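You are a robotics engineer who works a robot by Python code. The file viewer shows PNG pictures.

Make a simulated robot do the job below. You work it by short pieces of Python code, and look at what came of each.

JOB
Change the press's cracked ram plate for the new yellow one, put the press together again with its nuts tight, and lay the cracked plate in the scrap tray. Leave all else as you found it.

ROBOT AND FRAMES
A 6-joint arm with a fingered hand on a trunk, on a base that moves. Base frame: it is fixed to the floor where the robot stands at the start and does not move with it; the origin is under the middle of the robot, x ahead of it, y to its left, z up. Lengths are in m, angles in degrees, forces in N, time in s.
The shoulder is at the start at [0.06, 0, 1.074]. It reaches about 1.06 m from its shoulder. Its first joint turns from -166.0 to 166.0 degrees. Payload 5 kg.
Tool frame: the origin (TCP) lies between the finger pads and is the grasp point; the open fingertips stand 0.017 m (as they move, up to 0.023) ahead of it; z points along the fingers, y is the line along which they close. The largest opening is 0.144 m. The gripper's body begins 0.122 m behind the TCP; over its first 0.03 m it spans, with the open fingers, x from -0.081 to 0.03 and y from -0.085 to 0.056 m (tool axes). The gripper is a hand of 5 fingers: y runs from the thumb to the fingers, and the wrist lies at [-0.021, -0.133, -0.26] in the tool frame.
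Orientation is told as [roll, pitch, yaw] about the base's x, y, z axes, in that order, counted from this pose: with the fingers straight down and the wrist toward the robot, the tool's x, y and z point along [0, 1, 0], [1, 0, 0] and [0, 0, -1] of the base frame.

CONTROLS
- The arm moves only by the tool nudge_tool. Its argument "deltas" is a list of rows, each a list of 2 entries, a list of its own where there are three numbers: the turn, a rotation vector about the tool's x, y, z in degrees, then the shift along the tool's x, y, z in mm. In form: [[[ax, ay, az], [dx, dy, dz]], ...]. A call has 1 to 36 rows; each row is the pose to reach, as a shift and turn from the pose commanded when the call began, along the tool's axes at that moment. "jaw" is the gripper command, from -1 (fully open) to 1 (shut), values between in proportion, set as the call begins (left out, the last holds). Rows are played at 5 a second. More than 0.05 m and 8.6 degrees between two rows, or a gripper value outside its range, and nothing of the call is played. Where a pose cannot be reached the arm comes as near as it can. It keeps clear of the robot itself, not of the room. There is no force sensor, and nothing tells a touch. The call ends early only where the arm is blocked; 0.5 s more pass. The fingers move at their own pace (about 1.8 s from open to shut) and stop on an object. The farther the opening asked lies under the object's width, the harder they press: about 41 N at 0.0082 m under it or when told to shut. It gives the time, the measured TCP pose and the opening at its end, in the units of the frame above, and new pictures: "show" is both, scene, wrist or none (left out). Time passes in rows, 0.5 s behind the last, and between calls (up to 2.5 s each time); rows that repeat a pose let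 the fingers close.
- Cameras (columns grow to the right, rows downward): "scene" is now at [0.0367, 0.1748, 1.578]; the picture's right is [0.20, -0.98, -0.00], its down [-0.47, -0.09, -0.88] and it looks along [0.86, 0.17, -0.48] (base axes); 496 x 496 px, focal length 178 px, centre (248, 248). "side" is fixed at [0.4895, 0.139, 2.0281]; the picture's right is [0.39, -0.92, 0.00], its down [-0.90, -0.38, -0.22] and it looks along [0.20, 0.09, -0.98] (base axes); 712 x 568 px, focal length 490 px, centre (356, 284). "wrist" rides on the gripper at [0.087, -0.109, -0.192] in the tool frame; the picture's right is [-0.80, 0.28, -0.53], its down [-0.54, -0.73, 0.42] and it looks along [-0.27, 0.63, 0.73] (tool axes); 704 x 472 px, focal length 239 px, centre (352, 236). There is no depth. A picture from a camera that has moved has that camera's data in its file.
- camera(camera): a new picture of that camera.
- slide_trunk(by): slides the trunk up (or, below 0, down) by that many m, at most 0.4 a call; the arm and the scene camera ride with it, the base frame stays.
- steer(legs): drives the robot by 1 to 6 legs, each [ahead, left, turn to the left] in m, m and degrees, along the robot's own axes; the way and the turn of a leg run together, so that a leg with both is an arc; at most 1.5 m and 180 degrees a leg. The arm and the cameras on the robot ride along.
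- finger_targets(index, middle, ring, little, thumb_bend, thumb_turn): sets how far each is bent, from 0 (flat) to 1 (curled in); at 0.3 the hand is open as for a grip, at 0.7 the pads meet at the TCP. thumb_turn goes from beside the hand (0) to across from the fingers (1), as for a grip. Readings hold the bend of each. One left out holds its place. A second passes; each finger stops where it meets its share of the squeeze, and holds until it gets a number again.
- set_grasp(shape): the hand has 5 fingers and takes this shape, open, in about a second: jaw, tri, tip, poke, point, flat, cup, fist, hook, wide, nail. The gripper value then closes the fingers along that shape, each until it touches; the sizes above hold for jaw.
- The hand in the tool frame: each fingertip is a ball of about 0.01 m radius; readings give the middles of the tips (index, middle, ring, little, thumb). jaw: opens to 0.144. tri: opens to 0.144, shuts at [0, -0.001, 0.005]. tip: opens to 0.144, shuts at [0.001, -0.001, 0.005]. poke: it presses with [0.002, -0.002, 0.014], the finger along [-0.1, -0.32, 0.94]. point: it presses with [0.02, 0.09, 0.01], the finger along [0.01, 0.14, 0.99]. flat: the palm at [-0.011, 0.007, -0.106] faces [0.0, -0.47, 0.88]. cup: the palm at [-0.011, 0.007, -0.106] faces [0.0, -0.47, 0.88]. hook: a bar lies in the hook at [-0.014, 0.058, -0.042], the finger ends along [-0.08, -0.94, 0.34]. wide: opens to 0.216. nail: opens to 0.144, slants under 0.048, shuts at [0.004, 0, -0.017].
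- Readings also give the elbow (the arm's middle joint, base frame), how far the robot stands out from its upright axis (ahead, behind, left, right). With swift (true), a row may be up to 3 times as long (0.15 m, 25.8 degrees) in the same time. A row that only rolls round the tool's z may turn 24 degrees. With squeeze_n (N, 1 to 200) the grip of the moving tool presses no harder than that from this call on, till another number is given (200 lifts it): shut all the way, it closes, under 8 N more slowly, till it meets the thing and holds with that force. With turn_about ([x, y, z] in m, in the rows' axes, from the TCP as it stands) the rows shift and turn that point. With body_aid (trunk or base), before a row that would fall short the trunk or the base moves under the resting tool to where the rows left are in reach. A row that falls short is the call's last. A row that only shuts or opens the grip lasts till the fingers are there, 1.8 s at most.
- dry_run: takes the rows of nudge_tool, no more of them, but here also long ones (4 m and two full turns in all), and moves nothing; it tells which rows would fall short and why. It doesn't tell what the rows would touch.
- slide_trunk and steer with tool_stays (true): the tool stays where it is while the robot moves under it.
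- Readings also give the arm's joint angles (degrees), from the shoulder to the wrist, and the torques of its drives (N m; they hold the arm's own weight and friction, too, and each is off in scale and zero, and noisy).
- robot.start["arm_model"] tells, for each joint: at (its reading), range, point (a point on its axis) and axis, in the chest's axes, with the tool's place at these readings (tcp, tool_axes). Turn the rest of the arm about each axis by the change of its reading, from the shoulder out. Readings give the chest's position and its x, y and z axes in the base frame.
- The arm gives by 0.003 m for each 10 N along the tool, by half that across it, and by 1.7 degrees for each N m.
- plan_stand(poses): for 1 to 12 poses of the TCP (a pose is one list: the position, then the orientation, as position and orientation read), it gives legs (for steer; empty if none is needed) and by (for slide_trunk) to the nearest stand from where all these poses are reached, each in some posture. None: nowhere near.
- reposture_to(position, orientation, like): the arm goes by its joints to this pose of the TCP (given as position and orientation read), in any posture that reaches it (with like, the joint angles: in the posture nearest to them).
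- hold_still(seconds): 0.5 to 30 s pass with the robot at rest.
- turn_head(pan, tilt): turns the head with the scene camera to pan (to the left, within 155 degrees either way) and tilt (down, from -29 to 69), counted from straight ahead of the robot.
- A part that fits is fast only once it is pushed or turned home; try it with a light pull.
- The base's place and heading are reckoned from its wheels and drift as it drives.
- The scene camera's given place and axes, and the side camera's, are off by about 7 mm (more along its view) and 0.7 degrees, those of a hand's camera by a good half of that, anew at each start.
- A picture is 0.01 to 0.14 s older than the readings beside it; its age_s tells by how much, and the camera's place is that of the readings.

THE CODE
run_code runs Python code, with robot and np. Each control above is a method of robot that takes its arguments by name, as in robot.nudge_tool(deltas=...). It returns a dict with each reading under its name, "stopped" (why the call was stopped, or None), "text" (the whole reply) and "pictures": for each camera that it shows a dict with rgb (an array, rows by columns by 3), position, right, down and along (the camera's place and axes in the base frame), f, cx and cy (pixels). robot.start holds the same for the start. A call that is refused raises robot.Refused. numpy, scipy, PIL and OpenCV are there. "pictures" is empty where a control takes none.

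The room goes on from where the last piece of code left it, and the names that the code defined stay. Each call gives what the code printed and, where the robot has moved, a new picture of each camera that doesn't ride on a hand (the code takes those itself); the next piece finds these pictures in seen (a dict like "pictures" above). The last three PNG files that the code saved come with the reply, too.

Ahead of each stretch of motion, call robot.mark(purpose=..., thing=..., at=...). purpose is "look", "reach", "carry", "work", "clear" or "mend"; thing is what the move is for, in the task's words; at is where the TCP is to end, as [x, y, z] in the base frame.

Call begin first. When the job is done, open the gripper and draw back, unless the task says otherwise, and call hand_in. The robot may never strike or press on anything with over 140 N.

Request:
begin()

```text
The code runs in /workdir/runs/start0.
clock: 0.0
position: [0.4445, -0.2631, 1.0541]
orientation: [0.0, 0.0, 0.0]
width: 0.1437
shape: jaw
bend: [0.3, 0.3, 0.3, 0.3, 0.3, 0.97]
fingertips: [[0.0084, 0.0812, 0.0048], [-0.0164, 0.0817, 0.0055], [-0.0386, 0.0836, -0.0002], [-0.061, 0.0799, -0.0259], [-0.0001, -0.0841, 0.0036]]
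joint angles: [48.5, -9.0, 0.0, 120.7, 22.1, 56.3, -83.8]
joint torques: [0.01, -18.83, -0.42, -24.86, 1.7, -0.35, -0.06]
elbow: [0.0472, 0.0118, 1.4282]
trunk travel left (down, up): [-0.483, 0.107]
robot x, y, heading: [-0.0001, -0.0005, 0.0]
stands out: [0.553, 0.319, 0.319, 0.351]
chest position: [-0.0006, -0.0009, 1.0734]
chest axes: [[1.0, 0.0, -0.0003], [0.0, 1.0, 0.0002], [0.0003, -0.0002, 1.0]]
head pan, tilt: [11.3, 28.6]
at 0 s; pictures: scene, side
```

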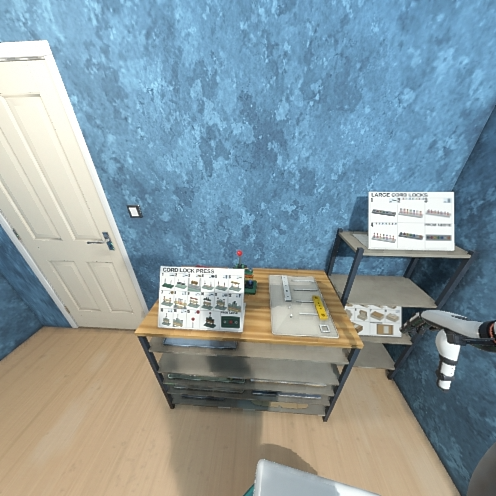

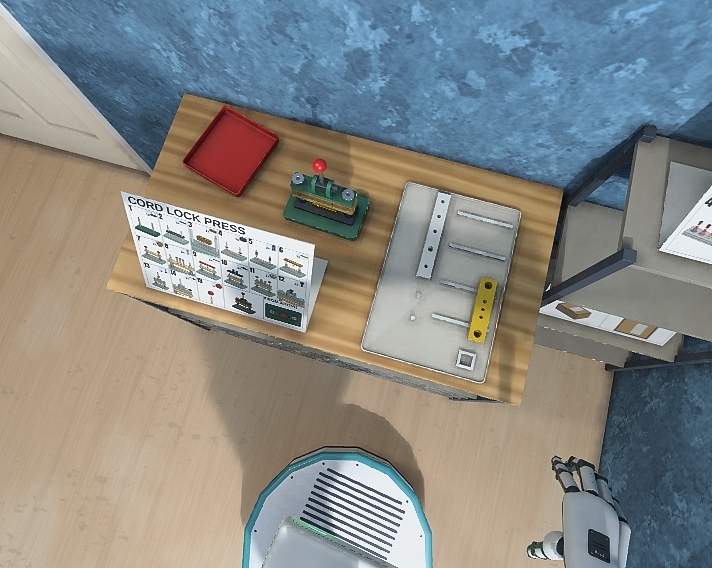

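```python
from PIL import Image
import cv2, json
print({k:v for k,v in robot.start.items() if k not in('pictures','text')})
def crop(p,box,s,name):
    im=Image.fromarray(p['rgb'] if isinstance(p,dict) else p).crop(box)
    im=im.resize((int(im.width*s),int(im.height*s)),Image.LANCZOS); im.save(name); return im
P=robot.start['pictures']
for k in P: print(k,{a:b for a,b in P[k].items() if a!='rgb'})
crop(P['side'],(110,170,340,350),5,'a.png')
crop(P['side'],(260,140,540,400),4,'b.png')
w=robot.camera(camera='wrist')
Image.fromarray(w['pictures']['wrist']['rgb']).save('c.png')
print(w['text'])
```

```text
{'stopped': None, 'clock': 0.0, 'position': [0.4445, -0.2631, 1.0541], 'orientation': [0.0, 0.0, 0.0], 'width': 0.1437, 'shape': 'jaw', 'bend': [0.3, 0.3, 0.3, 0.3, 0.3, 0.97], 'fingertips': [[0.0084, 0.0812, 0.0048], [-0.0164, 0.0817, 0.0055], [-0.0386, 0.0836, -0.0002], [-0.061, 0.0799, -0.0259], [-0.0001, -0.0841, 0.0036]], 'joint angles': [48.5, -9.0, 0.0, 120.7, 22.1, 56.3, -83.8], 'joint torques': [0.01, -18.83, -0.42, -24.86, 1.7, -0.35, -0.06], 'elbow': [0.0472, 0.0118, 1.4282], 'trunk travel left (down, up)': [-0.483, 0.107], 'robot x, y, heading': [-0.0001, -0.0005, 0.0], 'stands out': [0.553, 0.319, 0.319, 0.351], 'chest position': [-0.0006, -0.0009, 1.0734], 'chest axes': [[1.0, 0.0, -0.0003], [0.0, 1.0, 0.0002], [0.0003, -0.0002, 1.0]], 'head pan, tilt': [11.3, 28.6], 'arm_model': {'at': [48.46, -8.98, 0.0, 120.66, 22.15, 56.33, -83.78], 'range': [[-164.0, 164.0], [-84.0, 118.0], [0.0, 0.0], [2.0, 147.0], [-164.0, 164.0], [-164.0, 164.0], [-172.0, 172.0]], 'point': [[0.0597, 0.0002, -0.1714], [0.0597, 0.0002, 0.0003], [0.0487, 0.0126, 0.1051], [0.0486, 0.0127, 0.3558], [0.1391, -0.0895, 0.3437], [0.311, -0.2835, 0.2407], [0.3532, -0.2835, 0.1848]], 'axis': [[0.0003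, -0.0002, -1.0], [0.7485, 0.6632, 0.0001], [0.0, 0.0, 0.0], [0.7485, 0.6632, 0.0001], [0.6164, -0.6956, -0.369], [0.9885, 0.0938, 0.1189], [0.602, -0.0001, -0.7985]], 'slides': [False, False, False, False, False, False, False], 'tcp': [0.4445, -0.2623, -0.0194], 'tool_axes': [[0.0, 1.0, -0.0001], [1.0, 0.0, 0.0003], [0.0003, -0.0001, -1.0]]}}
scene {'position': array([0.0367, 0.1748, 1.578 ]), 'right': array([ 1.968e-01, -9.805e-01, -2.000e-04]), 'down': array([-0.4694, -0.094 , -0.878 ]), 'along': array([ 0.8608,  0.1729, -0.4787]), 'f': 178.4, 'cx': 248.0, 'cy': 248.0, 'age_s': 0.055}
wrist {'position': array([ 0.3362, -0.1748,  1.2449]), 'right': array([ 0.2852, -0.7953,  0.5349]), 'down': array([-0.7253, -0.5439, -0.422 ]), 'along': array([ 0.6266, -0.2677, -0.732 ]), 'f': 238.7, 'cx': 352.0, 'cy': 236.0, 'age_s': 0.027}
side {'position': array([0.4895, 0.139 , 2.0281]), 'right': array([ 0.3918, -0.92  ,  0.    ]), 'down': array([-0.8974, -0.3822, -0.2206]), 'along': array([ 0.203 ,  0.0864, -0.9754]), 'f': 489.8, 'cx': 356.0, 'cy': 284.0, 'age_s': 0.039}
taken
at 0 s; pictures: a.png, b.png, c.png
```

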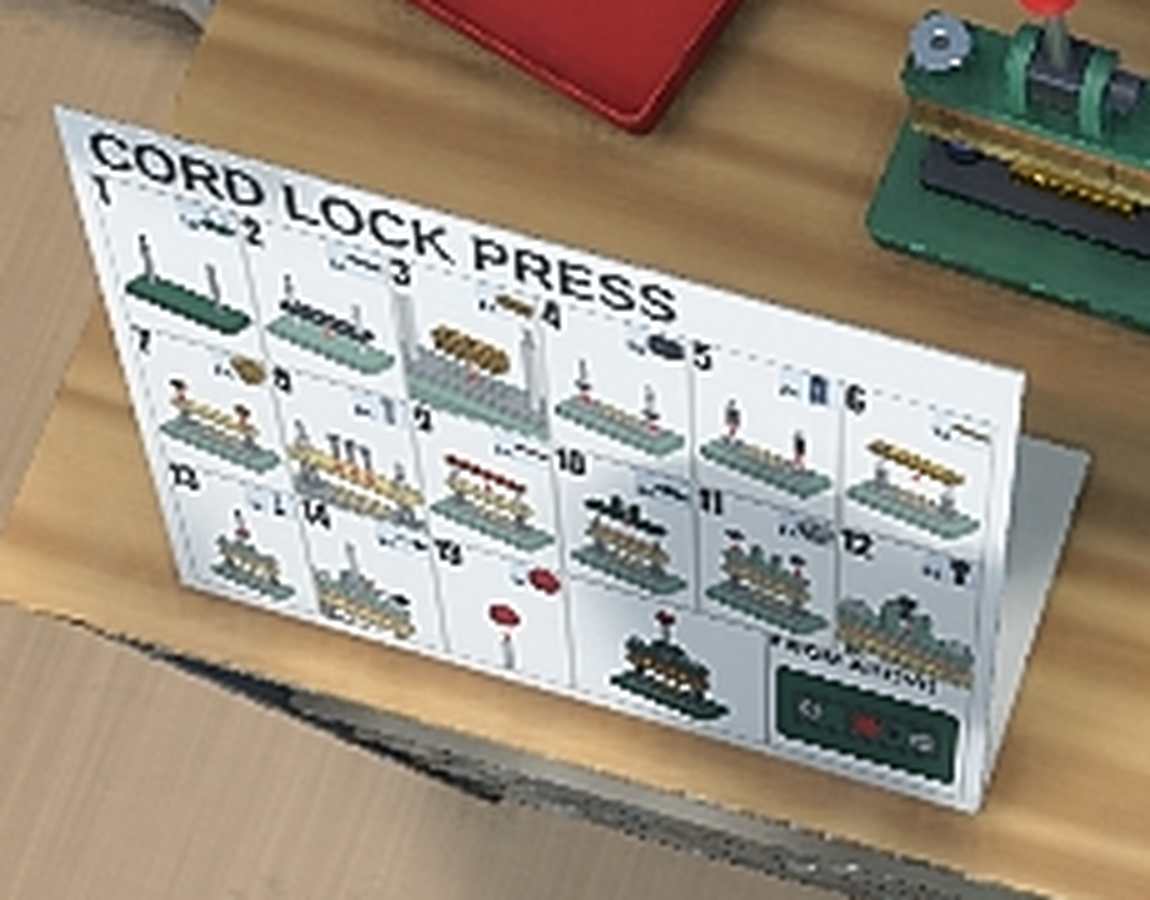

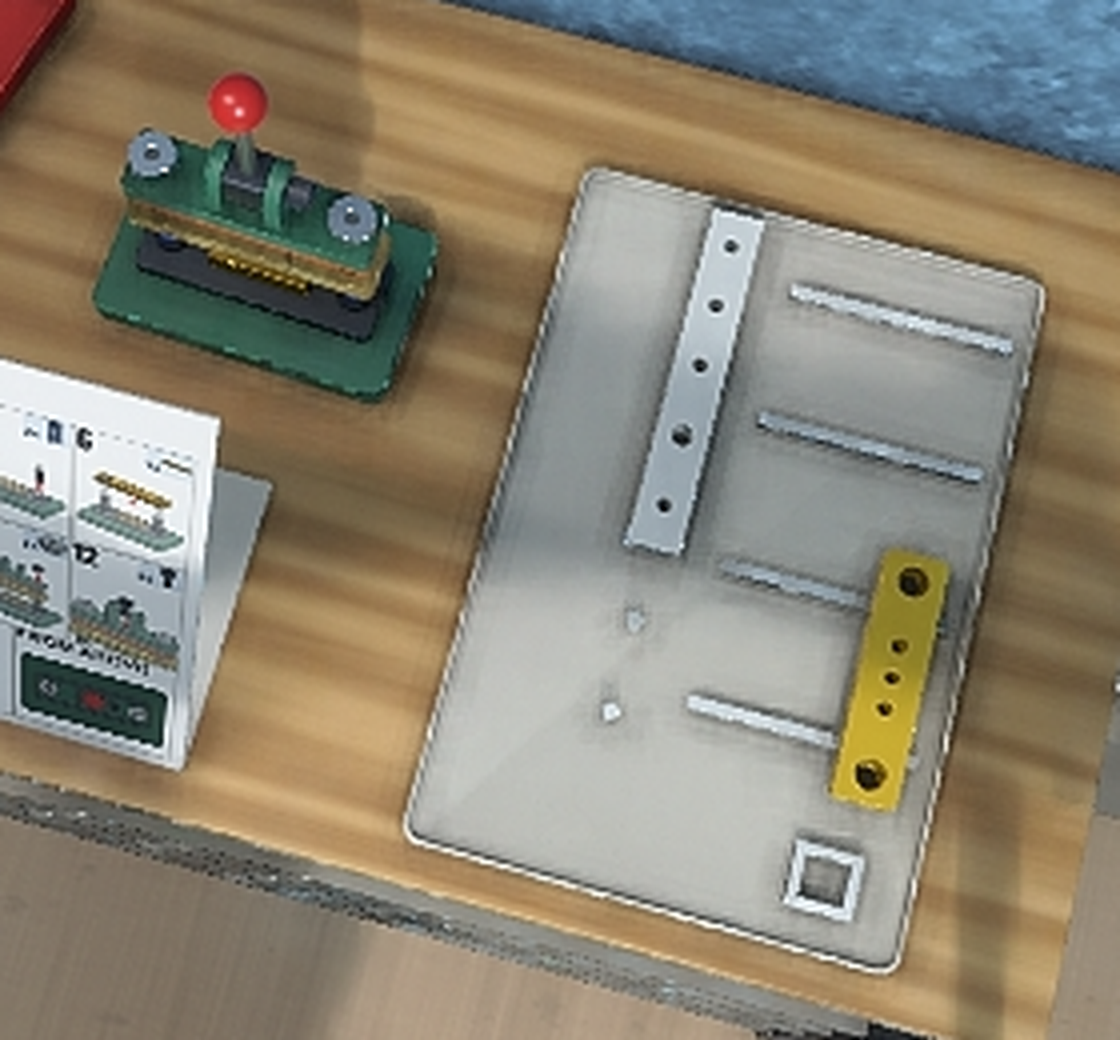

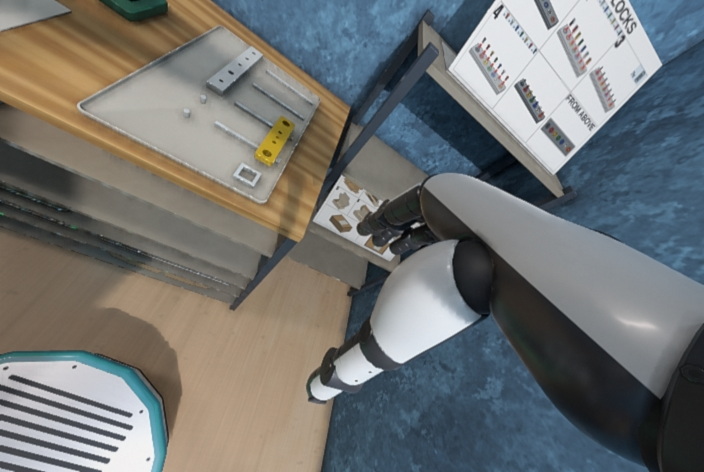

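```python
def avg(cam,n=8):
    ps=[robot.camera(camera=cam)['pictures'][cam] for i in range(n)]
    p=dict(ps[-1]); p['rgb']=np.clip(np.mean([q['rgb'].astype(float) for q in ps],0)+.5,0,255).astype(np.uint8)
    return p
def ray(p,u,v):
    d=np.array(p['along'])+np.array(p['right'])*(u-p['cx'])/p['f']+np.array(p['down'])*(v-p['cy'])/p['f']
    return np.array(p['position'],float),d/np.linalg.norm(d)
def onz(p,u,v,z):
    o,d=ray(p,u,v); return o+d*(z-o[2])/d[2]
def proj(p,X):
    X=np.asarray(X,float)-np.array(p['position']); z=X@np.array(p['along'])
    return np.stack([p['cx']+p['f']*(X@np.array(p['right']))/z,p['cy']+p['f']*(X@np.array(p['down']))/z],-1)
def tri(*obs):
    A=np.zeros((3,3));b=np.zeros(3)
    for p,u,v in obs:
        o,d=ray(p,u,v);M=np.eye(3)-np.outer(d,d);A+=M;b+=M@o
    X=np.linalg.solve(A,b)
    return X,[np.round(proj(p,X)-[u,v],1) for p,u,v in obs]
S0=avg('side');C0=avg('scene');W0=avg('wrist')
crop(S0,(270,145,385,250),9,'a.png')
crop(C0,(130,235,370,355),5,'b.png')
crop(W0,(60,0,360,240),4,'c.png')
```

```text
at 0 s; pictures: a.png, b.png, c.png
```

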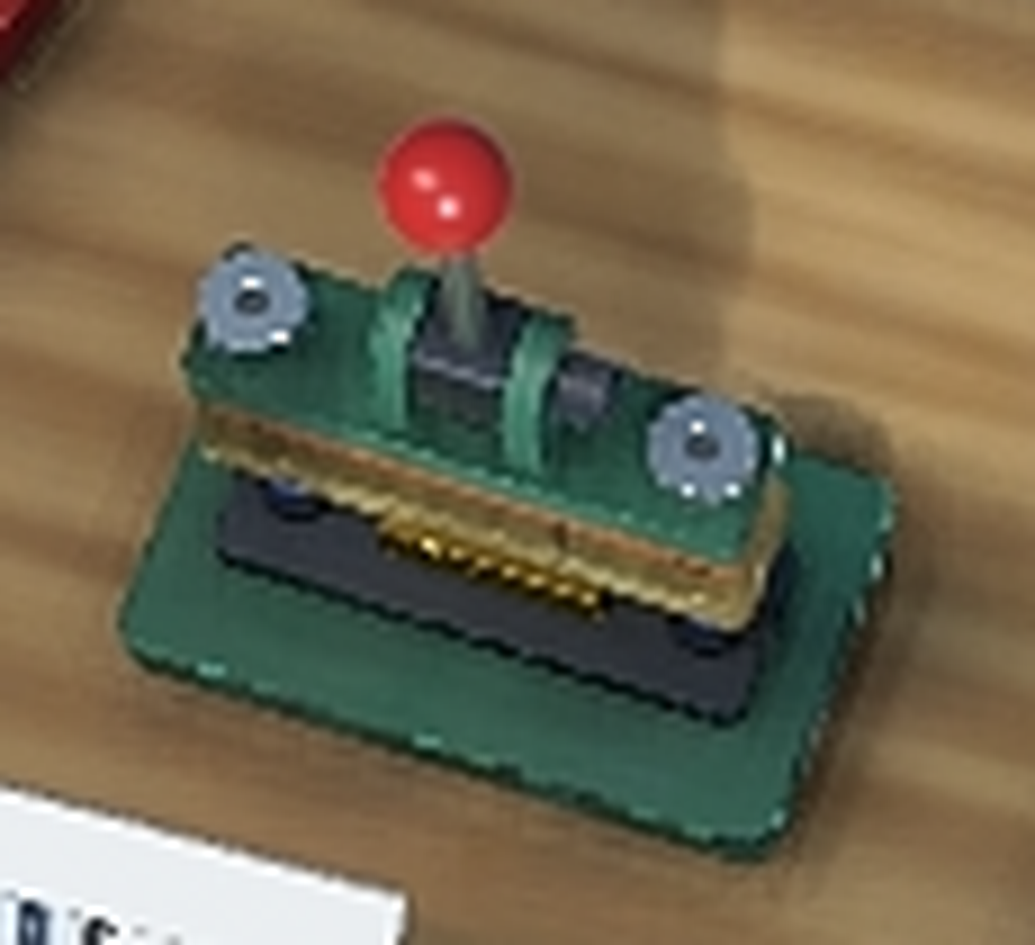

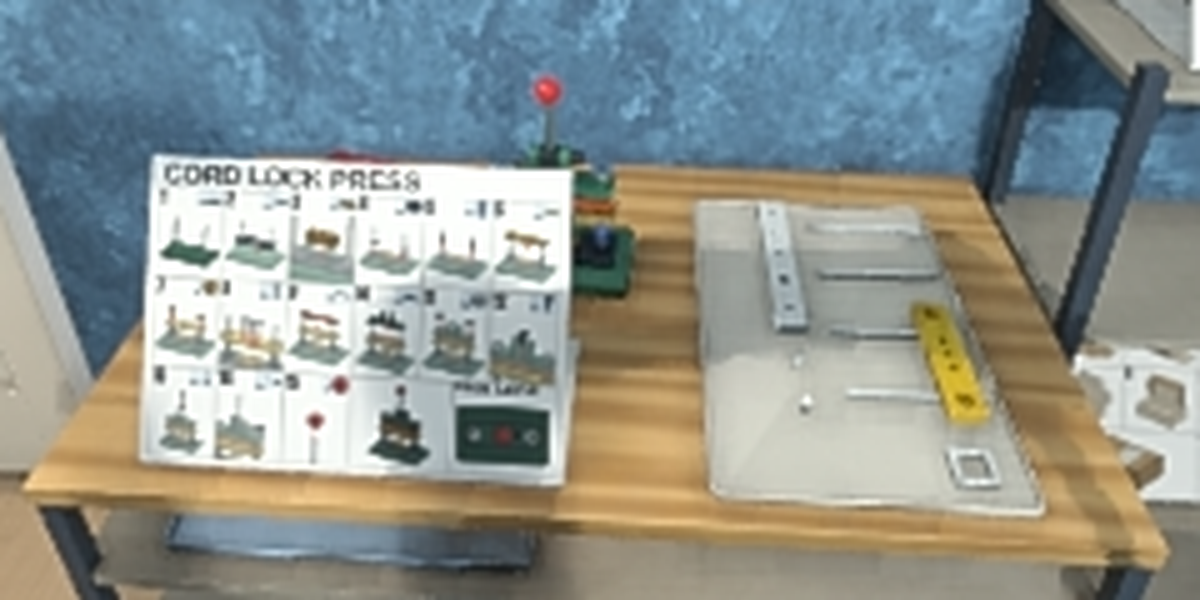

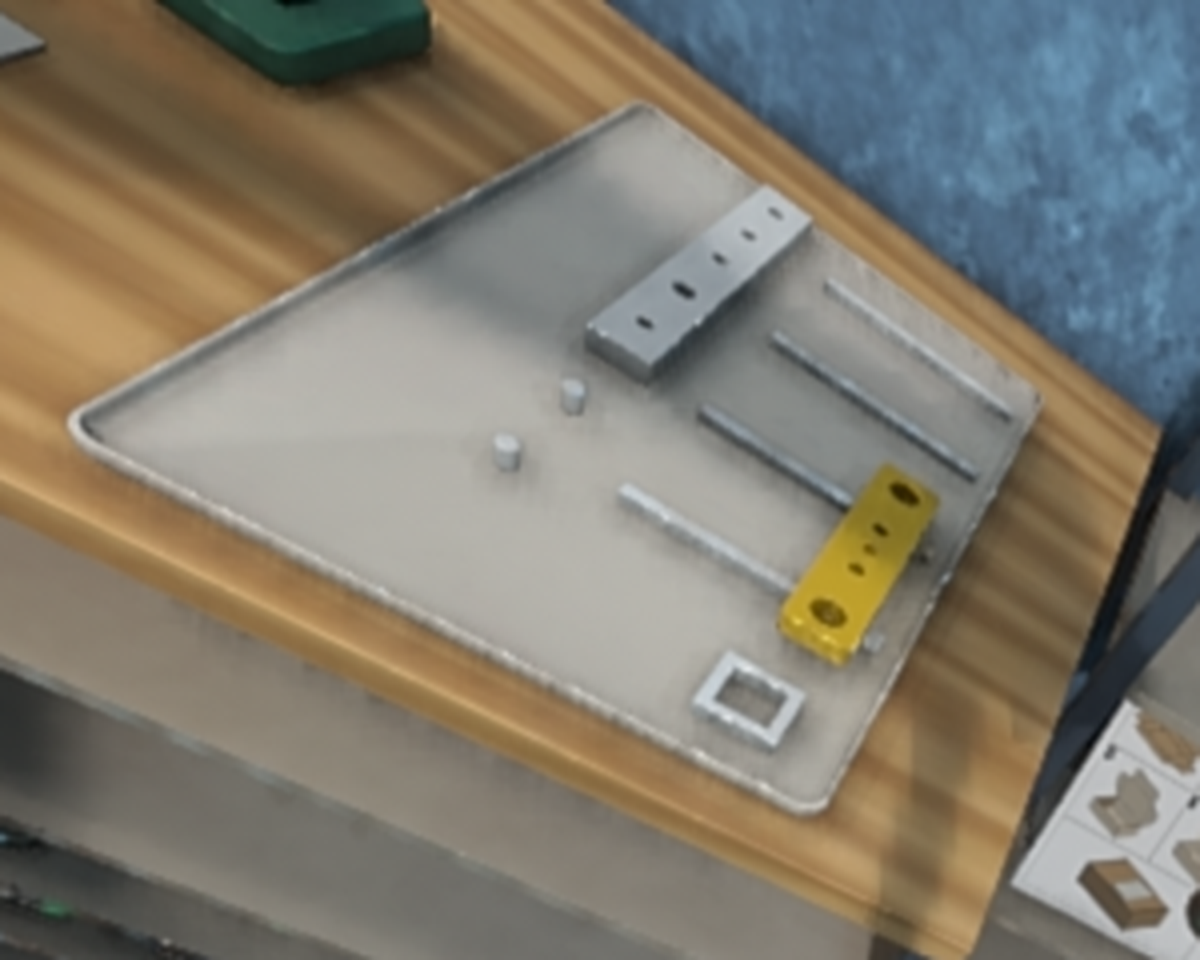

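```python
np.set_printoptions(precision=4,suppress=True,linewidth=160)
sb=lambda x,y:(S0,260+x/4-.5,140+y/4-.5)
sa=lambda x,y:(S0,270+x/9-.5,145+y/9-.5)
cb=lambda x,y:(C0,130+x/5-.5,235+y/5-.5)
wc=lambda x,y:(W0,60+x/4-.5,y/4-.5)
pts={'ball':[sa(446,187),cb(547,90)],
'yh near':[sb(870,774),cb(966,401),wc(827,612)],
'yh far':[sb(913,581),cb(928,314),wc(904,493)],
'peg near':[sb(611,711),cb(806,402),wc(506,443)],
'peg far':[sb(634,619),cb(797,358),wc(573,387)],
'hole1':[sb(664,505),cb(790,308),wc(645,323)],
'hole2':[sb(682,435),cb(784,280),wc(684,290)],
'hole3':[sb(700,365),wc(719,258)],
'hole4':[sb(716,305),wc(749,235)],
'hole5':[sb(731,245),wc(776,213)],
'sq':[sb(824,880),cb(973,466),wc(749,697)],
'trayFL':[sb(408,835),cb(713,493),wc(72,425)],
'trayFR':[sb(895,968),cb(1043,512),wc(820,810)],
'tableFR':[(S0,521,404),cb(1166,551),wc(972,955)],
'tableBR':[(S0,563,188),cb(972,178),wc(1160,428)],
'tableFL':[(S0,106,287),cb(26,488)],
'cardTL':[(S0,121,191),cb(153,156)],
'cardTR':[(S0,314.5,244),cb(573,170)],
'cardBR':[(S0,305.5,332),cb(563,485)],
'cardBL':[(S0,146,287),cb(140,461)],
'nutR':[sa(702,445),cb(600,172)],
}
for k,o in pts.items(): print(k,*tri(*o))
```

```text
ball [0.8986 0.4002 1.0633] [array([-0.5, -0.2]), array([0.2, 0. ])]
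yh near [ 0.7358 -0.0713  0.8461] [array([-1.1,  0.6]), array([-0.4, -0.5]), array([1.5, 1. ])]
yh far [ 0.8604 -0.053   0.8435] [array([-1.9,  0. ]), array([ 0.3, -0.4]), array([0.9, 1.1])]
peg near [0.7116 0.0866 0.8366] [array([-1.2,  0.8]), array([-0.2, -0.5]), array([1.8, 1.2])]
peg far [0.7711 0.095  0.8361] [array([-1.3,  0.6]), array([-0.1, -0.5]), array([1.5, 1.3])]
hole1 [0.845  0.1042 0.8391] [array([-1.2,  0.9]), array([-0.2, -0.6]), array([1.6, 1.6])]
hole2 [0.8923 0.1111 0.8387] [array([-1.5,  0.8]), array([-0.1, -0.6]), array([1.6, 1.6])]
hole3 [0.9396 0.1181 0.8426] [array([-1.6,  0.4]), array([1.9, 0.4])]
hole4 [0.9816 0.1232 0.8421] [array([-1.6,  0.4]), array([1.8, 0.4])]
hole5 [1.0239 0.1291 0.8415] [array([-1.7,  0.4]), array([1.8, 0.4])]
sq [ 0.6675 -0.07    0.8334] [array([-1.1,  0.5]), array([-0.3, -0.5]), array([1.5, 0.9])]
trayFL [0.5934 0.1717 0.8304] [array([-1.1,  0.9]), array([-0.1, -0.8]), array([2.3, 1.8])]
trayFR [ 0.6369 -0.1286  0.8253] [array([-1.1,  0.2]), array([-0.1, -0.7]), array([0.8, 1.3])]
tableFR [ 0.6244 -0.2328  0.8122] [array([-1.3, -0.1]), array([-0.,  0.]), array([1.5, 0.1])]
tableBR [ 1.1915 -0.1527  0.8174] [array([-2. ,  1.2]), array([-0.7, -0.6]), array([1.9, 1.5])]
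tableFL [0.4871 0.8351 0.7963] [array([0.9, 0. ]), array([-0.5, -0. ])]
cardTL [0.6796 0.7545 1.0709] [array([ 0.1, -0. ]), array([-0., -0.])]
cardTR [0.7311 0.3335 1.0765] [array([-0., -0.]), array([0., 0.])]
cardBR [0.5803 0.3134 0.816 ] [array([0.2, 0. ]), array([-0.1, -0. ])]
cardBL [0.5268 0.7332 0.8116] [array([0.8, 0.1]), array([-0.4, -0. ])]
nutR [0.9051 0.3388 0.9525] [array([-0.5, -0.2]), array([0.2, 0. ])]
at 0 s; pictures: none, as the robot has not moved
```

```python
from scipy.spatial.transform import Rotation as Rot
from scipy.optimize import least_squares
AM=robot.start['arm_model']
R0=np.array([[0,1,0],[1,0,0],[0,0,-1.]]).T
def Rof(o): return Rot.from_euler('xyz',o,degrees=True).as_matrix()@R0
def fk(q,full=False):
    R=np.eye(3);t=np.zeros(3);pts=[]
    for i in range(7):
        a=np.array(AM['axis'][i]);p=np.array(AM['point'][i])
        pts.append(R@p+t)
        if np.linalg.norm(a)<.5: continue
        Ri=Rot.from_rotvec(a/np.linalg.norm(a)*np.radians(q[i]-AM['at'][i])).as_matrix()
        t=R@(p-Ri@p)+t;R=R@Ri
    P=R@np.array(AM['tcp'])+t;RR=R@np.array(AM['tool_axes']).T
    return (P,RR,np.array(pts)) if full else (P,RR)
def ik(P,R,q0):
    idx=[0,1,3,4,5,6];lo=np.array(AM['range'])[idx,0];hi=np.array(AM['range'])[idx,1]
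    def f(x):
        q=np.zeros(7);q[idx]=x;p,r=fk(q)
        return np.r_[(p-P)*1000,Rot.from_matrix(r@R.T).as_rotvec()*300]
    s=least_squares(f,np.clip(np.array(q0)[idx],lo+.01,hi-.01),bounds=(lo,hi))
    q=np.zeros(7);q[idx]=s.x;return q,np.linalg.norm(s.fun)
nL=onz(*sa(253,301),0.9525);nR=onz(*sa(702,445),0.9525);print(nL,nR,np.linalg.norm(nL-nR),np.degrees(np.arctan2(-(nL-nR)[0],(nL-nR)[1])))
for u,v in[(226,104),(279,138),(239,196),(183,160)]: print('scrap',onz(S0,u,v,0.83))
for u,v in[(112,640),(770,870),(900,480)]: print('base',onz(*sa(u,v),0.825))
for u,v in[(106,287),(521,404),(563,188),(185,94)]: print('table',onz(S0,u,v,0.815))
print('card foot',onz(*sb(272,485),.815))
def Rz(a): return Rot.from_euler('z',a,degrees=True).as_matrix()
for base in [(0.20,0.15,8),(0.19,0.3,8)]:
  for cz in (1.0734,1.17):
    Rb=Rz(base[2]);cb_=np.array([base[0],base[1],cz])
    print(base,cz)
    for sgn in(1,-1):
        q=AM['at'];out=[]
        for yaw in range(0,sgn*210,sgn*15):
            q,e=ik(Rb.T@(np.array([0.9,0.4,0.95])-cb_),Rb.T@Rof([0,0,yaw]),q)
            if yaw%45==0: print('  ',yaw,np.round(q),round(e,1))
```

```text
[0.896  0.4623 0.9525] [0.9051 0.3376 0.9525] 0.12500224952467467 4.153314088614183
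scrap [1.064 0.77  0.83 ]
scrap [1.0281 0.5933 0.83  ]
scrap [0.836  0.6189 0.83  ]
scrap [0.8697 0.801  0.83  ]
base [0.8322 0.4942 0.825 ]
base [0.8427 0.292  0.825 ]
base [0.9669 0.3038 0.825 ]
table [0.4864 0.8266 0.815 ]
table [ 0.6252 -0.2347  0.815 ]
table [ 1.1981 -0.1571  0.815 ]
table [1.0544 0.8968 0.815 ]
card foot [0.7696 0.3377 0.815 ]
(0.2, 0.15, 8) 1.0734
   0 [-15.  24.   0.  96. -38.  33.  37.] 0.0
   45 [ -5.  27.   0.  91.  24.  39. -66.] 0.0
   90 [  -1.   43.    0.   66.   16.   82. -118.] 0.0
   135 [  -4.   72.    0.   15.  -24.  143. -172.] 9.0
   180 [ -16.   47.    0.   58.  -25.  107. -172.] 157.8
   0 [-15.  24.   0.  96. -38.  33.  37.] 0.0
   -45 [-23.  34.   0.  80. -62.  74.  74.] 0.0
   -90 [-23.  55.   0.  45. -75. 124.  78.] 0.0
   -135 [-18.  66.   0.  25. -88. 164.  83.] 38.7
   -180 [-11.  67.   0.  22. -61. 164. 128.] 50.3
(0.2, 0.15, 8) 1.17
   0 [ -15.   32.    0.  100.  140.  -23. -112.] 0.0
   45 [ -5.  35.   0.  94.  39.  30. -78.] 0.0
   90 [  -1.   49.    0.   70.   22.   73. -122.] 0.0
   135 [  -4.   81.    0.   12.  -19.  136. -170.] 0.4
   180 [ -16.   55.    0.   57.  -23.  101. -172.] 142.3
   0 [ -15.   32.    0.  100.  140.  -23. -112.] 0.0
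   -45 [-23.  41.   0.  84. 152. -64. -59.] 0.0
   -90 [-25.  48.   0.  76. 164. -86. -18.] 70.8
   -135 [-23.  44.   0.  87. 164. -75.  18.] 195.9
   -180 [-22.  39.   0.  98. 164. -51.  58.] 284.3
(0.19, 0.3, 8) 1.0734
   0 [  0.  19.   0. 103. -19.  25.  12.] 0.0
   45 [ 10.  27.   0.  92.  28.  49. -86.] 0.0
   90 [  12.   44.    0.   65.   10.   92. -132.] 0.0
   135 [   6.   56.    0.   43.  -18.  126. -172.] 38.6
   180 [  -8.   40.    0.   72.  -30.   98. -172.] 187.4
   0 [  0.  19.   0. 103. -19.  25.  12.] 0.0
   -45 [ -9.  26.   0.  93. -59.  60.  72.] 0.0
   -90 [-12.  43.   0.  67. -67. 104.  84.] 0.0
   -135 [ -7.  65.   0.  28. -94. 164.  71.] 7.1
   -180 [ -0.  63.   0.  30. -69. 164. 115.] 36.4
(0.19, 0.3, 8) 1.17
   0 [  0.  28.   0. 106. -29.  12.  29.] 0.0
   45 [ 10.  34.   0.  95.  41.  40. -96.] 0.0
   90 [  12.   49.    0.   69.   16.   83. -134.] 0.0
   135 [   6.   64.    0.   43.  -14.  119. -172.] 26.9
   180 [  -8.   48.    0.   71.  -28.   92. -172.] 169.4
   0 [  0.  28.   0. 106. -29.  12.  29.] 0.0
   -45 [-10.  34.   0.  96. -64.  51.  85.] 0.0
   -90 [-12.  49.   0.  71. -63.  93.  95.] 0.0
   -135 [ -7.  71.   0.  30. -76. 145.  91.] 0.0
   -180 [ -0.  76.   0.  19. -69. 164. 115.] 20.7
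at 0 s; pictures: none, as the robot has not moved
```

```python
from scipy.spatial.transform import Slerp
from scipy.ndimage import gaussian_filter1d
class G: pass
g=G(); g.r=robot.start; g.P=np.array(g.r['position']); g.R=Rof(g.r['orientation']); g.log=[]
def meas(r=None):
    r=r or g.r; return np.array(r['position']),Rof(r['orientation'])
def sync(r=None):
    if r is not None: g.r=r
    g.P,g.R=meas()
def rows_of(poses):
    return [[np.degrees(Rot.from_matrix(g.R.T@R).as_rotvec()).round(3).tolist(),(g.R.T@(np.array(P)-g.P)*1000).round(3).tolist()] for P,R in poses]
def brief(r):
    P,R=meas(r)
    print('t',r['clock'],'pos',P,'ori',r['orientation'],'w',r['width'],'err mm',((P-g.P)*1000).round(1),'deg',np.degrees(Rot.from_matrix(R@g.R.T).as_rotvec()).round(1),'stop',r['stopped'])
def play(poses,quiet=False,**kw):
    r=None
    for i in range(0,len(poses),36):
        ch=poses[i:i+36]
        r=robot.nudge_tool(deltas=rows_of(ch),**kw); g.r=r
        g.P,g.R=np.array(ch[-1][0],float),np.array(ch[-1][1])
        g.log.append((g.P.copy(),g.R.copy(),{k:v for k,v in r.items() if k not in('pictures',)}))
        if r['stopped']:
            print(r['text']); brief(r); sync(); raise RuntimeError('stopped')
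    if not quiet: brief(r)
    return r
def path(wps,v=0.04,w=7.5,blend=0.02,start=None,ease=2):
    """smooth rows through waypoints [(P,R)]; v m/row, w deg/row"""
    wps=[start or (g.P,g.R)]+[(np.array(P,float),R) for P,R in wps]
    Ps=[];Qs=[]
    for (P0,Ra),(P1,Rb) in zip(wps[:-1],wps[1:]):
        rv=Rot.from_matrix(Ra.T@Rb).as_rotvec()
        n=max(2,int(40*max(np.linalg.norm(P1-P0)/v,np.degrees(np.linalg.norm(rv))/w)))
        for s in np.arange(n)/n: Ps.append(P0+s*(P1-P0));Qs.append(Rot.from_matrix(Ra@Rot.from_rotvec(rv*s).as_matrix()).as_quat())
    Ps.append(wps[-1][0]);Qs.append(Rot.from_matrix(wps[-1][1]).as_quat())
    Ps=np.array(Ps);Qs=np.array(Qs)
    for i in range(1,len(Qs)):
        if Qs[i]@Qs[i-1]<0: Qs[i]*=-1
    k=int(40*blend/v)
    if k>1 and len(wps)>2:
        k=min(k,len(Ps)//2-1)
        def sm(A):
            B=np.r_[2*A[0]-A[k:0:-1],A,2*A[-1]-A[-2:-k-2:-1]]
            ker=np.ones(2*k+1)/(2*k+1)
            return np.stack([np.convolve(B[:,j],ker,'valid') for j in range(A.shape[1])],1)
        Ps=sm(Ps);Qs=sm(Qs)
    L=(len(Ps)-1)/40; n=max(1,int(np.ceil(L+ease)))
    sp=np.minimum(1,np.minimum(np.arange(1,n+1),np.arange(n,0,-1))/(ease+1.)); s=np.cumsum(sp)/sp.sum()
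    out=[]
    for x in s*(len(Ps)-1):
        i=min(int(x),len(Ps)-2);f=x-i
        out.append((Ps[i]*(1-f)+Ps[i+1]*f,Rot.from_quat(Qs[i]*(1-f)+Qs[i+1]*f).as_matrix()))
    out[-1]=wps[-1]
    return out
# wrist camera in tool frame
_P,_R=np.array(robot.start['position']),Rof(robot.start['orientation'])
CT=_R.T@(W0['position']-_P); CR=_R.T@np.array([W0['right'],W0['down'],W0['along']]).T
print(CT,CR)
def camat(P,R):
    M=R@CR; return dict(position=P+R@CT,right=M[:,0],down=M[:,1],along=M[:,2],f=238.7,cx=352,cy=236)
TL,TR,BR,BL=np.array([0.6796,0.7545,1.073]),np.array([0.7311,0.3335,1.075]),np.array([0.5803,0.3134,0.816]),np.array([0.5268,0.7332,0.815])
def cardpt(a,b): return (TL*(1-a)+TR*a)*(1-b)+(BL*(1-a)+BR*a)*b
cn=np.cross(TR-TL,TL-BL);cn/=np.linalg.norm(cn);print(cn)
mask=np.zeros((472,704),np.uint8)
cv2.fillPoly(mask,[np.array([(300,390),(370,320),(390,270),(360,225),(430,170),(480,175),(704,300),(704,472),(520,472),(490,330),(400,365),(315,410)])],1)
free=cv2.distanceTransform(np.pad(1-mask,1),cv2.DIST_L2,3)[1:-1,1:-1]
cells=[(a,b) for a in(.03,.2,.4,.6,.8,.97) for b in(.4,.68,.95) if not(b>.9 and a>.7)]+[(.97,.15),(.7,.15)]
hp=np.array([[0,-.094,.016],[0,.1,.016],[-.07,.1,0],[.034,.1,-.05],[-.08,.06,-.12],[.087,-.109,-.192]])
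rng=np.random.default_rng(0);best=[]
X=np.array([cardpt(*c) for c in cells]);Xa=np.array([cardpt(a+.01,b) for a,b in cells]);Xb=np.array([cardpt(a,b+.014) for a,b in cells])
for it in range(60000):
    P=rng.uniform([.42,.25,.88],[.65,.6,1.1]);o=rng.uniform([-30,-30,-20],[30,30,60]);R=Rof(o)
    H=P+hp@R.T
    if ((H-TL)@cn).min()<.05 or H[:,2].min()<.87: continue
    c=camat(P,R);uv=proj(c,X)
    if ((X-c['position'])@c['along']).min()<.05 or uv.min()<0 or uv[:,0].max()>703 or uv[:,1].max()>471: continue
    if free[uv[:,1].astype(int),uv[:,0].astype(int)].min()<3: continue
    da=proj(c,Xa)-uv;db=proj(c,Xb)-uv
    res=np.sqrt(np.abs(da[:,0]*db[:,1]-da[:,1]*db[:,0]))/4.2
    best.append((res.min()*.5+res.mean()*.5,P,o))
best.sort(key=lambda x:-x[0])
for b in best[:8]: print(round(b[0],2),b[1],b[2].round())
```

```text
[ 0.0883 -0.1083 -0.1908] [[-0.7953 -0.5439 -0.2677]
 [ 0.2852 -0.7253  0.6266]
 [-0.5349  0.422   0.732 ]]
[-0.8522 -0.1018  0.5131]
0.77 [0.6257 0.3523 1.0981] [-27. -27.  50.]
0.77 [0.6055 0.3655 1.0673] [-30. -27.  50.]
0.74 [0.4429 0.3095 0.8995] [22.  2. -4.]
0.73 [0.4404 0.4035 0.8981] [ 27.  -4. -18.]
0.72 [0.4253 0.3048 0.9164] [19.  0. -7.]
0.72 [0.4715 0.3661 0.9382] [ 28.   1. -20.]
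0.72 [0.4576 0.2677 0.9159] [25. -2. -7.]
0.71 [0.4923 0.3433 0.9424] [ 12. -17.  -0.]
at 0 s; pictures: none, as the robot has not moved
```

```python
ea=(TR-TL)/np.linalg.norm(TR-TL);eb=np.cross(cn,ea);eb*=np.sign(eb@(BL-TL))
def dcard(H):
    d=H-TL;a=np.clip(d@ea,0,.425);b=np.clip(d@eb,0,.30)
    return np.linalg.norm(d-a[:,None]*ea-b[:,None]*eb,axis=1)
hp=np.array([[0,-.094,.016],[0,0,.016],[0,.1,.016],[-.07,.1,0],[.034,.1,-.05],[-.08,.06,-.12],[.087,-.109,-.192],[-.021,-.133,-.26]])
base=np.array([.19,.3])
def score(x):
    P=x[:3];R=Rof(x[3:]*100);H=P+hp@R.T
    pen=max(0,.055-dcard(H).min())*30+max(0,.88-H[:,2].min())*30+max(0,.3-np.linalg.norm(H[:,:2]-base,axis=1).min())*30+max(0,-((H-TL)@cn)[H[:,2]<1.12].min(initial=1))*30
    c=camat(P,R);uv=proj(c,X)
    if ((X-c['position'])@c['along']).min()<.05 or uv.min()<0 or uv[:,0].max()>703 or uv[:,1].max()>471: return -1
    if free[uv[:,1].astype(int),uv[:,0].astype(int)].min()<3: return -1
    da=proj(c,Xa)-uv;db=proj(c,Xb)-uv
    res=np.sqrt(np.abs(da[:,0]*db[:,1]-da[:,1]*db[:,0]))/4.2
    return res.min()*.5+res.mean()*.5-pen-max(0,np.abs(x[3:5]).max()-.35)*3-max(0,abs(x[5])-.6)*3
res=[]
for b in best[:12]:
    x=np.r_[b[1],b[2]/100];s=score(x)
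    for it in range(4000):
        y=x+rng.normal(size=6)*np.array([.01]*3+[.03]*3)*rng.choice([.2,1]);t=score(y)
        if t>s:x,s=y,t
    q,e=ik(x[:3]-[.19,.3,1.0734],Rof(x[3:]*100),[0,19,0,103,-19,25,12])
    print(round(s,2),x[:3],(x[3:]*100).round(),q.round(),round(e,1))
```

```text
0.91 [0.6904 0.3915 1.1373] [-34.  -7.  52.] [-10. -34.   0. 135.  10.  29. -72.] 0.0
-1 [0.6017 0.3597 1.0758] [-26. -29.  45.] [  17.  -44.    0.  147.   49.   51. -114.] 74.5
-1 [0.4427 0.3084 0.8997] [23.  3. -4.] [ 49. -13.   0. 147.  23.  70. -88.] 120.6
-1 [0.4453 0.4028 0.8995] [ 26.  -4. -13.] [-20. -33.   0. 147. -18.  49.  28.] 183.9
-1 [0.4365 0.3096 0.9024] [17. -4. -5.] [ 53. -16.   0. 147.  23.  72. -94.] 148.7
-1 [0.4822 0.3777 0.9443] [ 29.   2. -26.] [ -6. -40.   0. 147. -13.  54.  24.] 141.6
-1 [0.4813 0.2588 0.9153] [25.  5. -5.] [ 53. -13.   0. 147.  27.  68. -89.] 66.2
-1 [0.5032 0.3497 0.9381] [ 15. -12.   3.] [ 26. -27.   0. 147.  31.  57. -73.] 131.7
-1 [0.5803 0.2977 1.0499] [-15. -29.  34.] [  41.  -36.    0.  147.   47.   73. -129.] 71.7
-1 [0.4825 0.321  0.9214] [16.  7. -2.] [ 25. -24.   0. 147.  15.  58. -53.] 87.3
-1 [0.4817 0.3054 0.9377] [18. -1. 10.] [ 41. -22.   0. 147.  24.  71. -92.] 79.0
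0.82 [0.6717 0.3785 1.1162] [-18. -11.  40.] [ -2. -34.   0. 136.  21.  37. -72.] 0.0
at 0 s; pictures: none, as the robot has not moved
```

```python
robot.mark(purpose='reach',thing='press',at=[0.63,0.04,1.054])
r=robot.steer(legs=[[0.19,0.30,0]]);sync(r);print(r['text'])
S1=avg('side');C1=avg('scene');W1=avg('wrist')
Image.fromarray(W1['rgb']).save('a.png')
```

```text
clock: 2.4
position: [0.6341, 0.0377, 1.0526]
orientation: [0.1, 0.0, -0.4]
width: 0.1437
shape: jaw
bend: [0.3, 0.3, 0.3, 0.3, 0.3, 0.97]
fingertips: [[0.0084, 0.0812, 0.0048], [-0.0164, 0.0817, 0.0055], [-0.0386, 0.0836, -0.0002], [-0.061, 0.0799, -0.0259], [-0.0001, -0.0841, 0.0036]]
joint angles: [48.4, -9.0, 0.0, 120.7, 22.1, 56.3, -83.7]
joint torques: [1.51, -18.16, -0.3, -24.93, 1.83, -0.19, -0.13]
elbow: [0.2394, 0.3138, 1.4292]
trunk travel left (down, up): [-0.483, 0.107]
robot x, y, heading: [0.1884, 0.3039, -0.4]
stands out: [0.553, 0.319, 0.319, 0.352]
chest position: [0.1905, 0.3032, 1.0732]
chest axes: [[1.0, -0.0052, -0.0001], [0.0052, 1.0, 0.0004], [0.0001, -0.0004, 1.0]]
head pan, tilt: [11.3, 28.6]
at 2 s; pictures: scene, side, a.png
```

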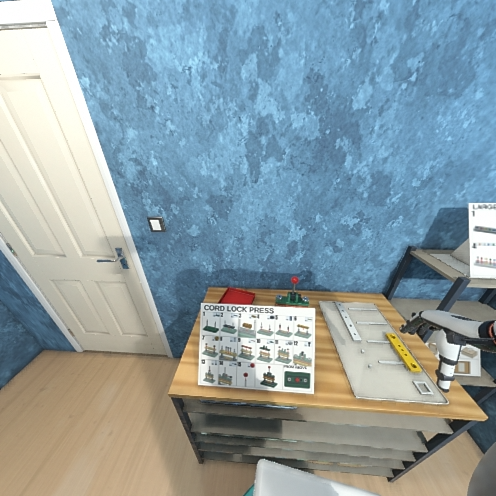

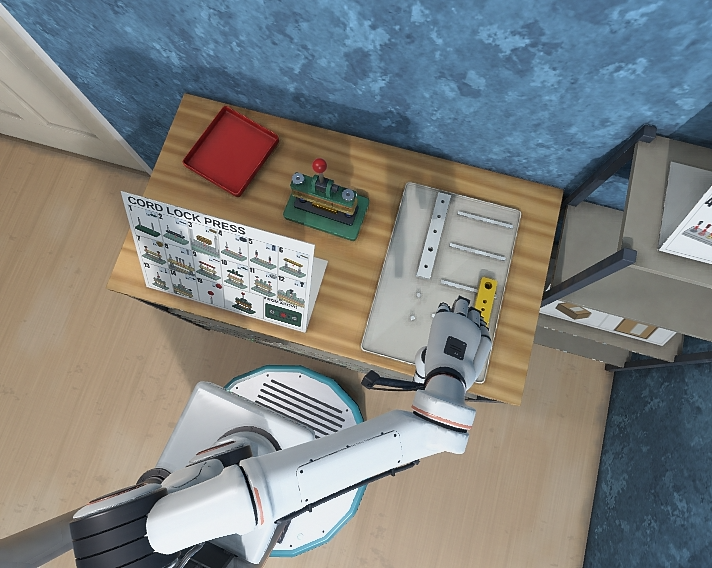

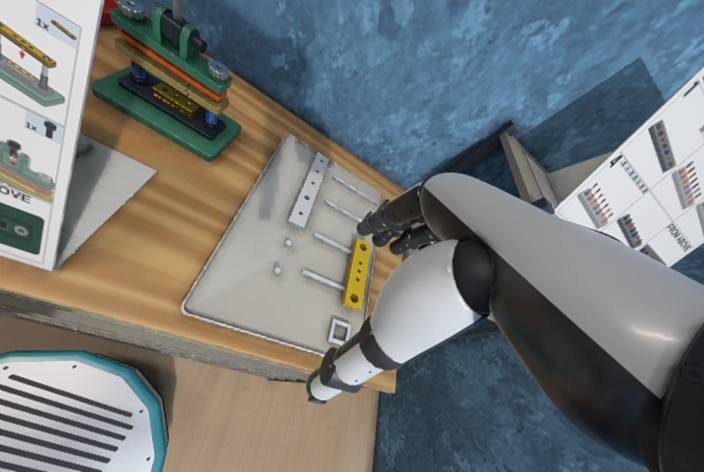

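```python
W1['pose']=meas()
crop(W1,(80,0,260,170),6,'a.png')
crop(S1,(350,270,510,460),5,'b.png')
```

```text
at 2 s; pictures: a.png, b.png
```

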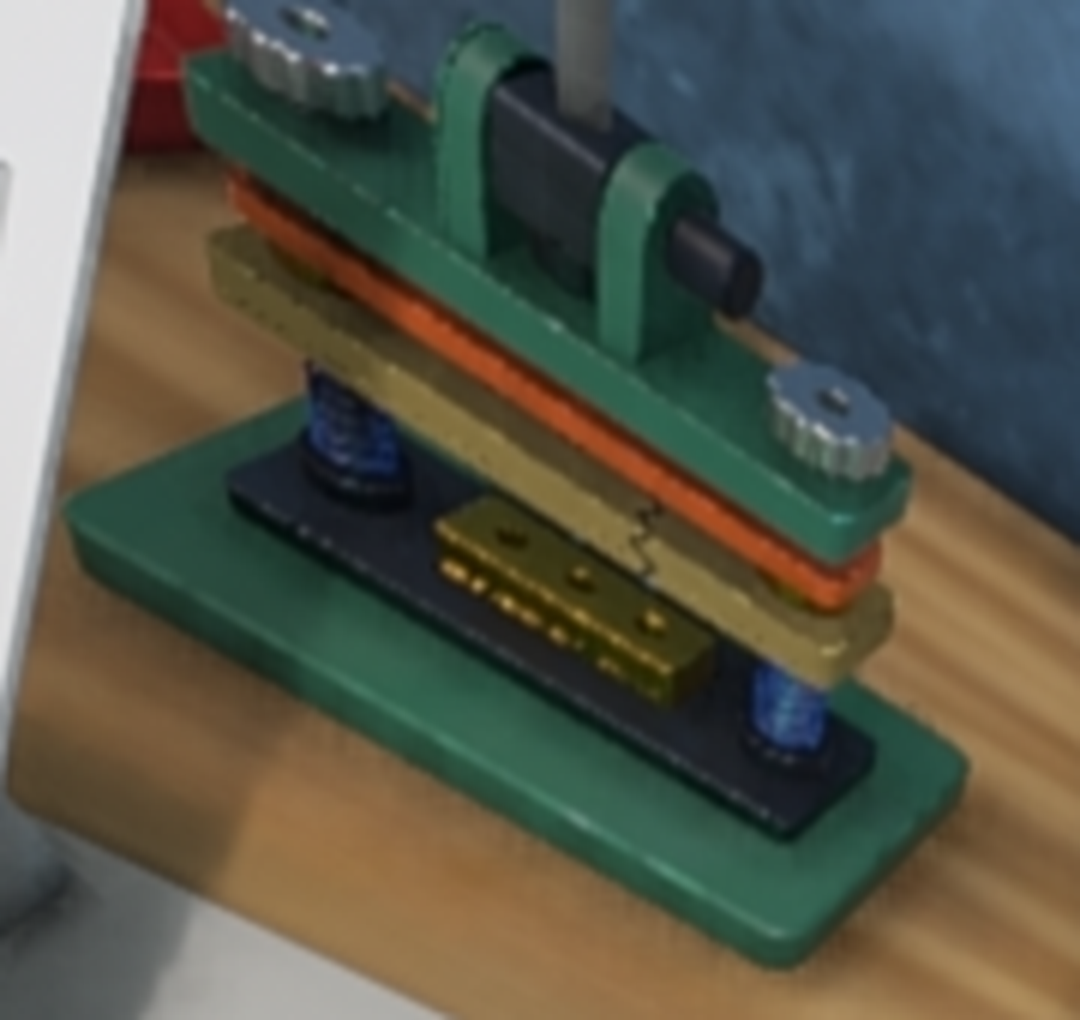

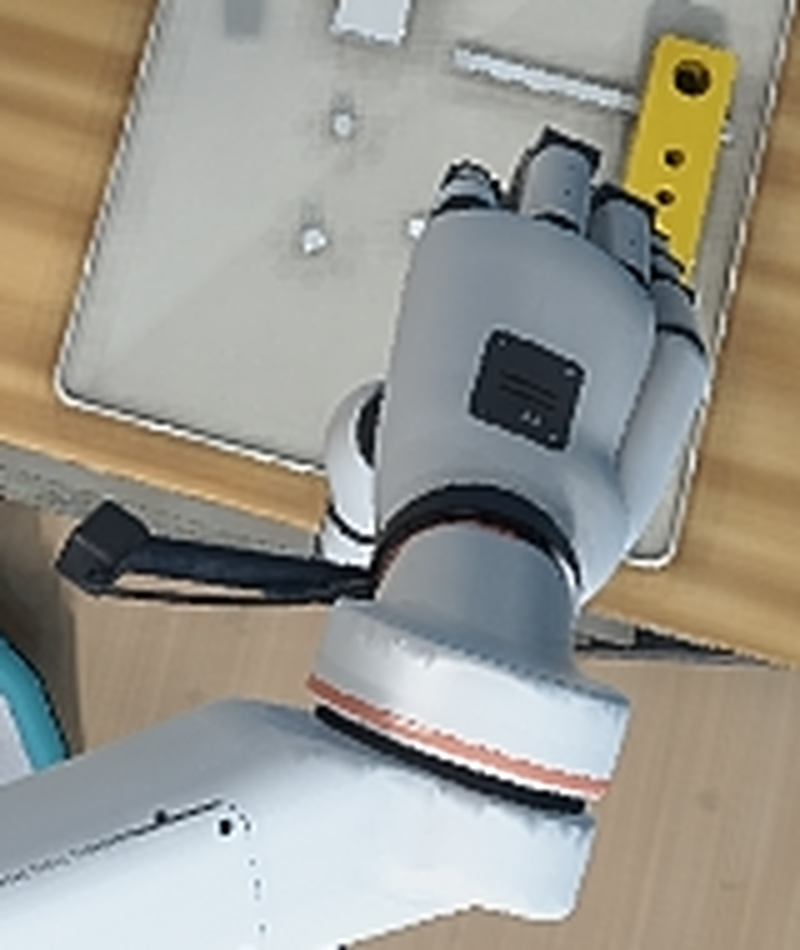

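```python
Pv,Rv=np.array([0.682,0.385,1.14]),Rof([-27,-9,47])
ps=path([([0.655,0.2,1.13],Rof([-12,-4,22])),(Pv,Rv)],v=0.045,blend=0.05)
print(len(ps),min(dcard(P+hp@R.T).min() for P,R in ps),score(np.r_[Pv,np.array([-27,-9,47])/100]))
d=robot.dry_run(deltas=rows_of(ps));print(d['text'])
robot.mark(purpose='look',thing='press manual card',at=Pv.tolist())
r=robot.set_grasp(shape='tip');print(r['bend'],r['fingertips'],r['width'])
S2=avg('side',3);W2=avg('wrist',3);C2=avg('scene',3);W2['pose']=meas(r);W2['r']=r
r=play(ps,jaw=0.33);print(r['text'])
def snap(n=6):
    w=avg('wrist',n);w['pose']=meas();w['r']={k:v for k,v in g.r.items() if k!='pictures'};shots.append(w);return w
shots=[]
W3=snap(10);S3=avg('side',3);C3=avg('scene',3)
crop(W3,(0,0,704,472),2,'a.png')
```

```text
11 0.06262366655927268 -1
would fall short: row 5, 6, 7, 8, 9, 10, 11 (row 5: the arm would meet the robot's body; short by 0.027 m and 4.0 degrees; another posture of the arm reaches the last pose; with body_aid the robot looks for a place from which the rows are in reach)
fingertips at the last pose, as now bent (base frame): [[0.733, 0.449, 1.145], [0.749, 0.433, 1.155], [0.761, 0.42, 1.171], [0.761, 0.409, 1.203], [0.627, 0.325, 1.125]]
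[0.31, 0.92, 0.94, 0.93, 0.31, 0.97] [[0.001, 0.0815, 0.004], [-0.0115, -0.0052, -0.0653], [-0.0354, -0.01, -0.0755], [-0.0518, -0.0129, -0.0814], [-0.0001, -0.0841, 0.0036]] 0.1363
t 8.2 pos [0.6489 0.1558 1.1085] ori [-8.8, -3.3, 15.9] w 0.0544 err mm [ -33.1 -229.2  -31.5] deg [ 12.6  14.4 -28.9] stop None
clock: 8.2
position: [0.6489, 0.1558, 1.1085]
orientation: [-8.8, -3.3, 15.9]
width: 0.0544
shape: tip
bend: [0.55, 0.93, 0.95, 0.96, 0.54, 1.0]
fingertips: [[0.0017, 0.0348, 0.0067], [-0.0125, -0.0051, -0.0666], [-0.0349, -0.0095, -0.0779], [-0.0523, -0.0105, -0.0876], [-0.0003, -0.0385, 0.0039]]
joint angles: [33.7, -24.0, 0.0, 126.6, 18.6, 56.6, -84.0]
joint torques: [0.84, -11.07, -0.29, -25.63, 1.65, -0.73, 0.03]
elbow: [0.1617, 0.3641, 1.4146]
out of reach, approached as far as the arm can: row 5 (row 5: the arm would meet the robot's body; short by 0.033 m and 5.0 degrees)
joints allow a turn about the tool's z of: [0.0, -80.0]
trunk travel left (down, up): [-0.483, 0.107]
robot x, y, heading: [0.1884, 0.3039, -0.4]
stands out: [0.521, 0.319, 0.319, 0.319]
chest position: [0.1908, 0.3028, 1.0726]
chest axes: [[1.0, -0.0053, -0.0002], [0.0053, 1.0, -0.0001], [0.0002, 0.0001, 1.0]]
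head pan, tilt: [11.3, 28.6]
at 8 s; pictures: scene, side, a.png
```

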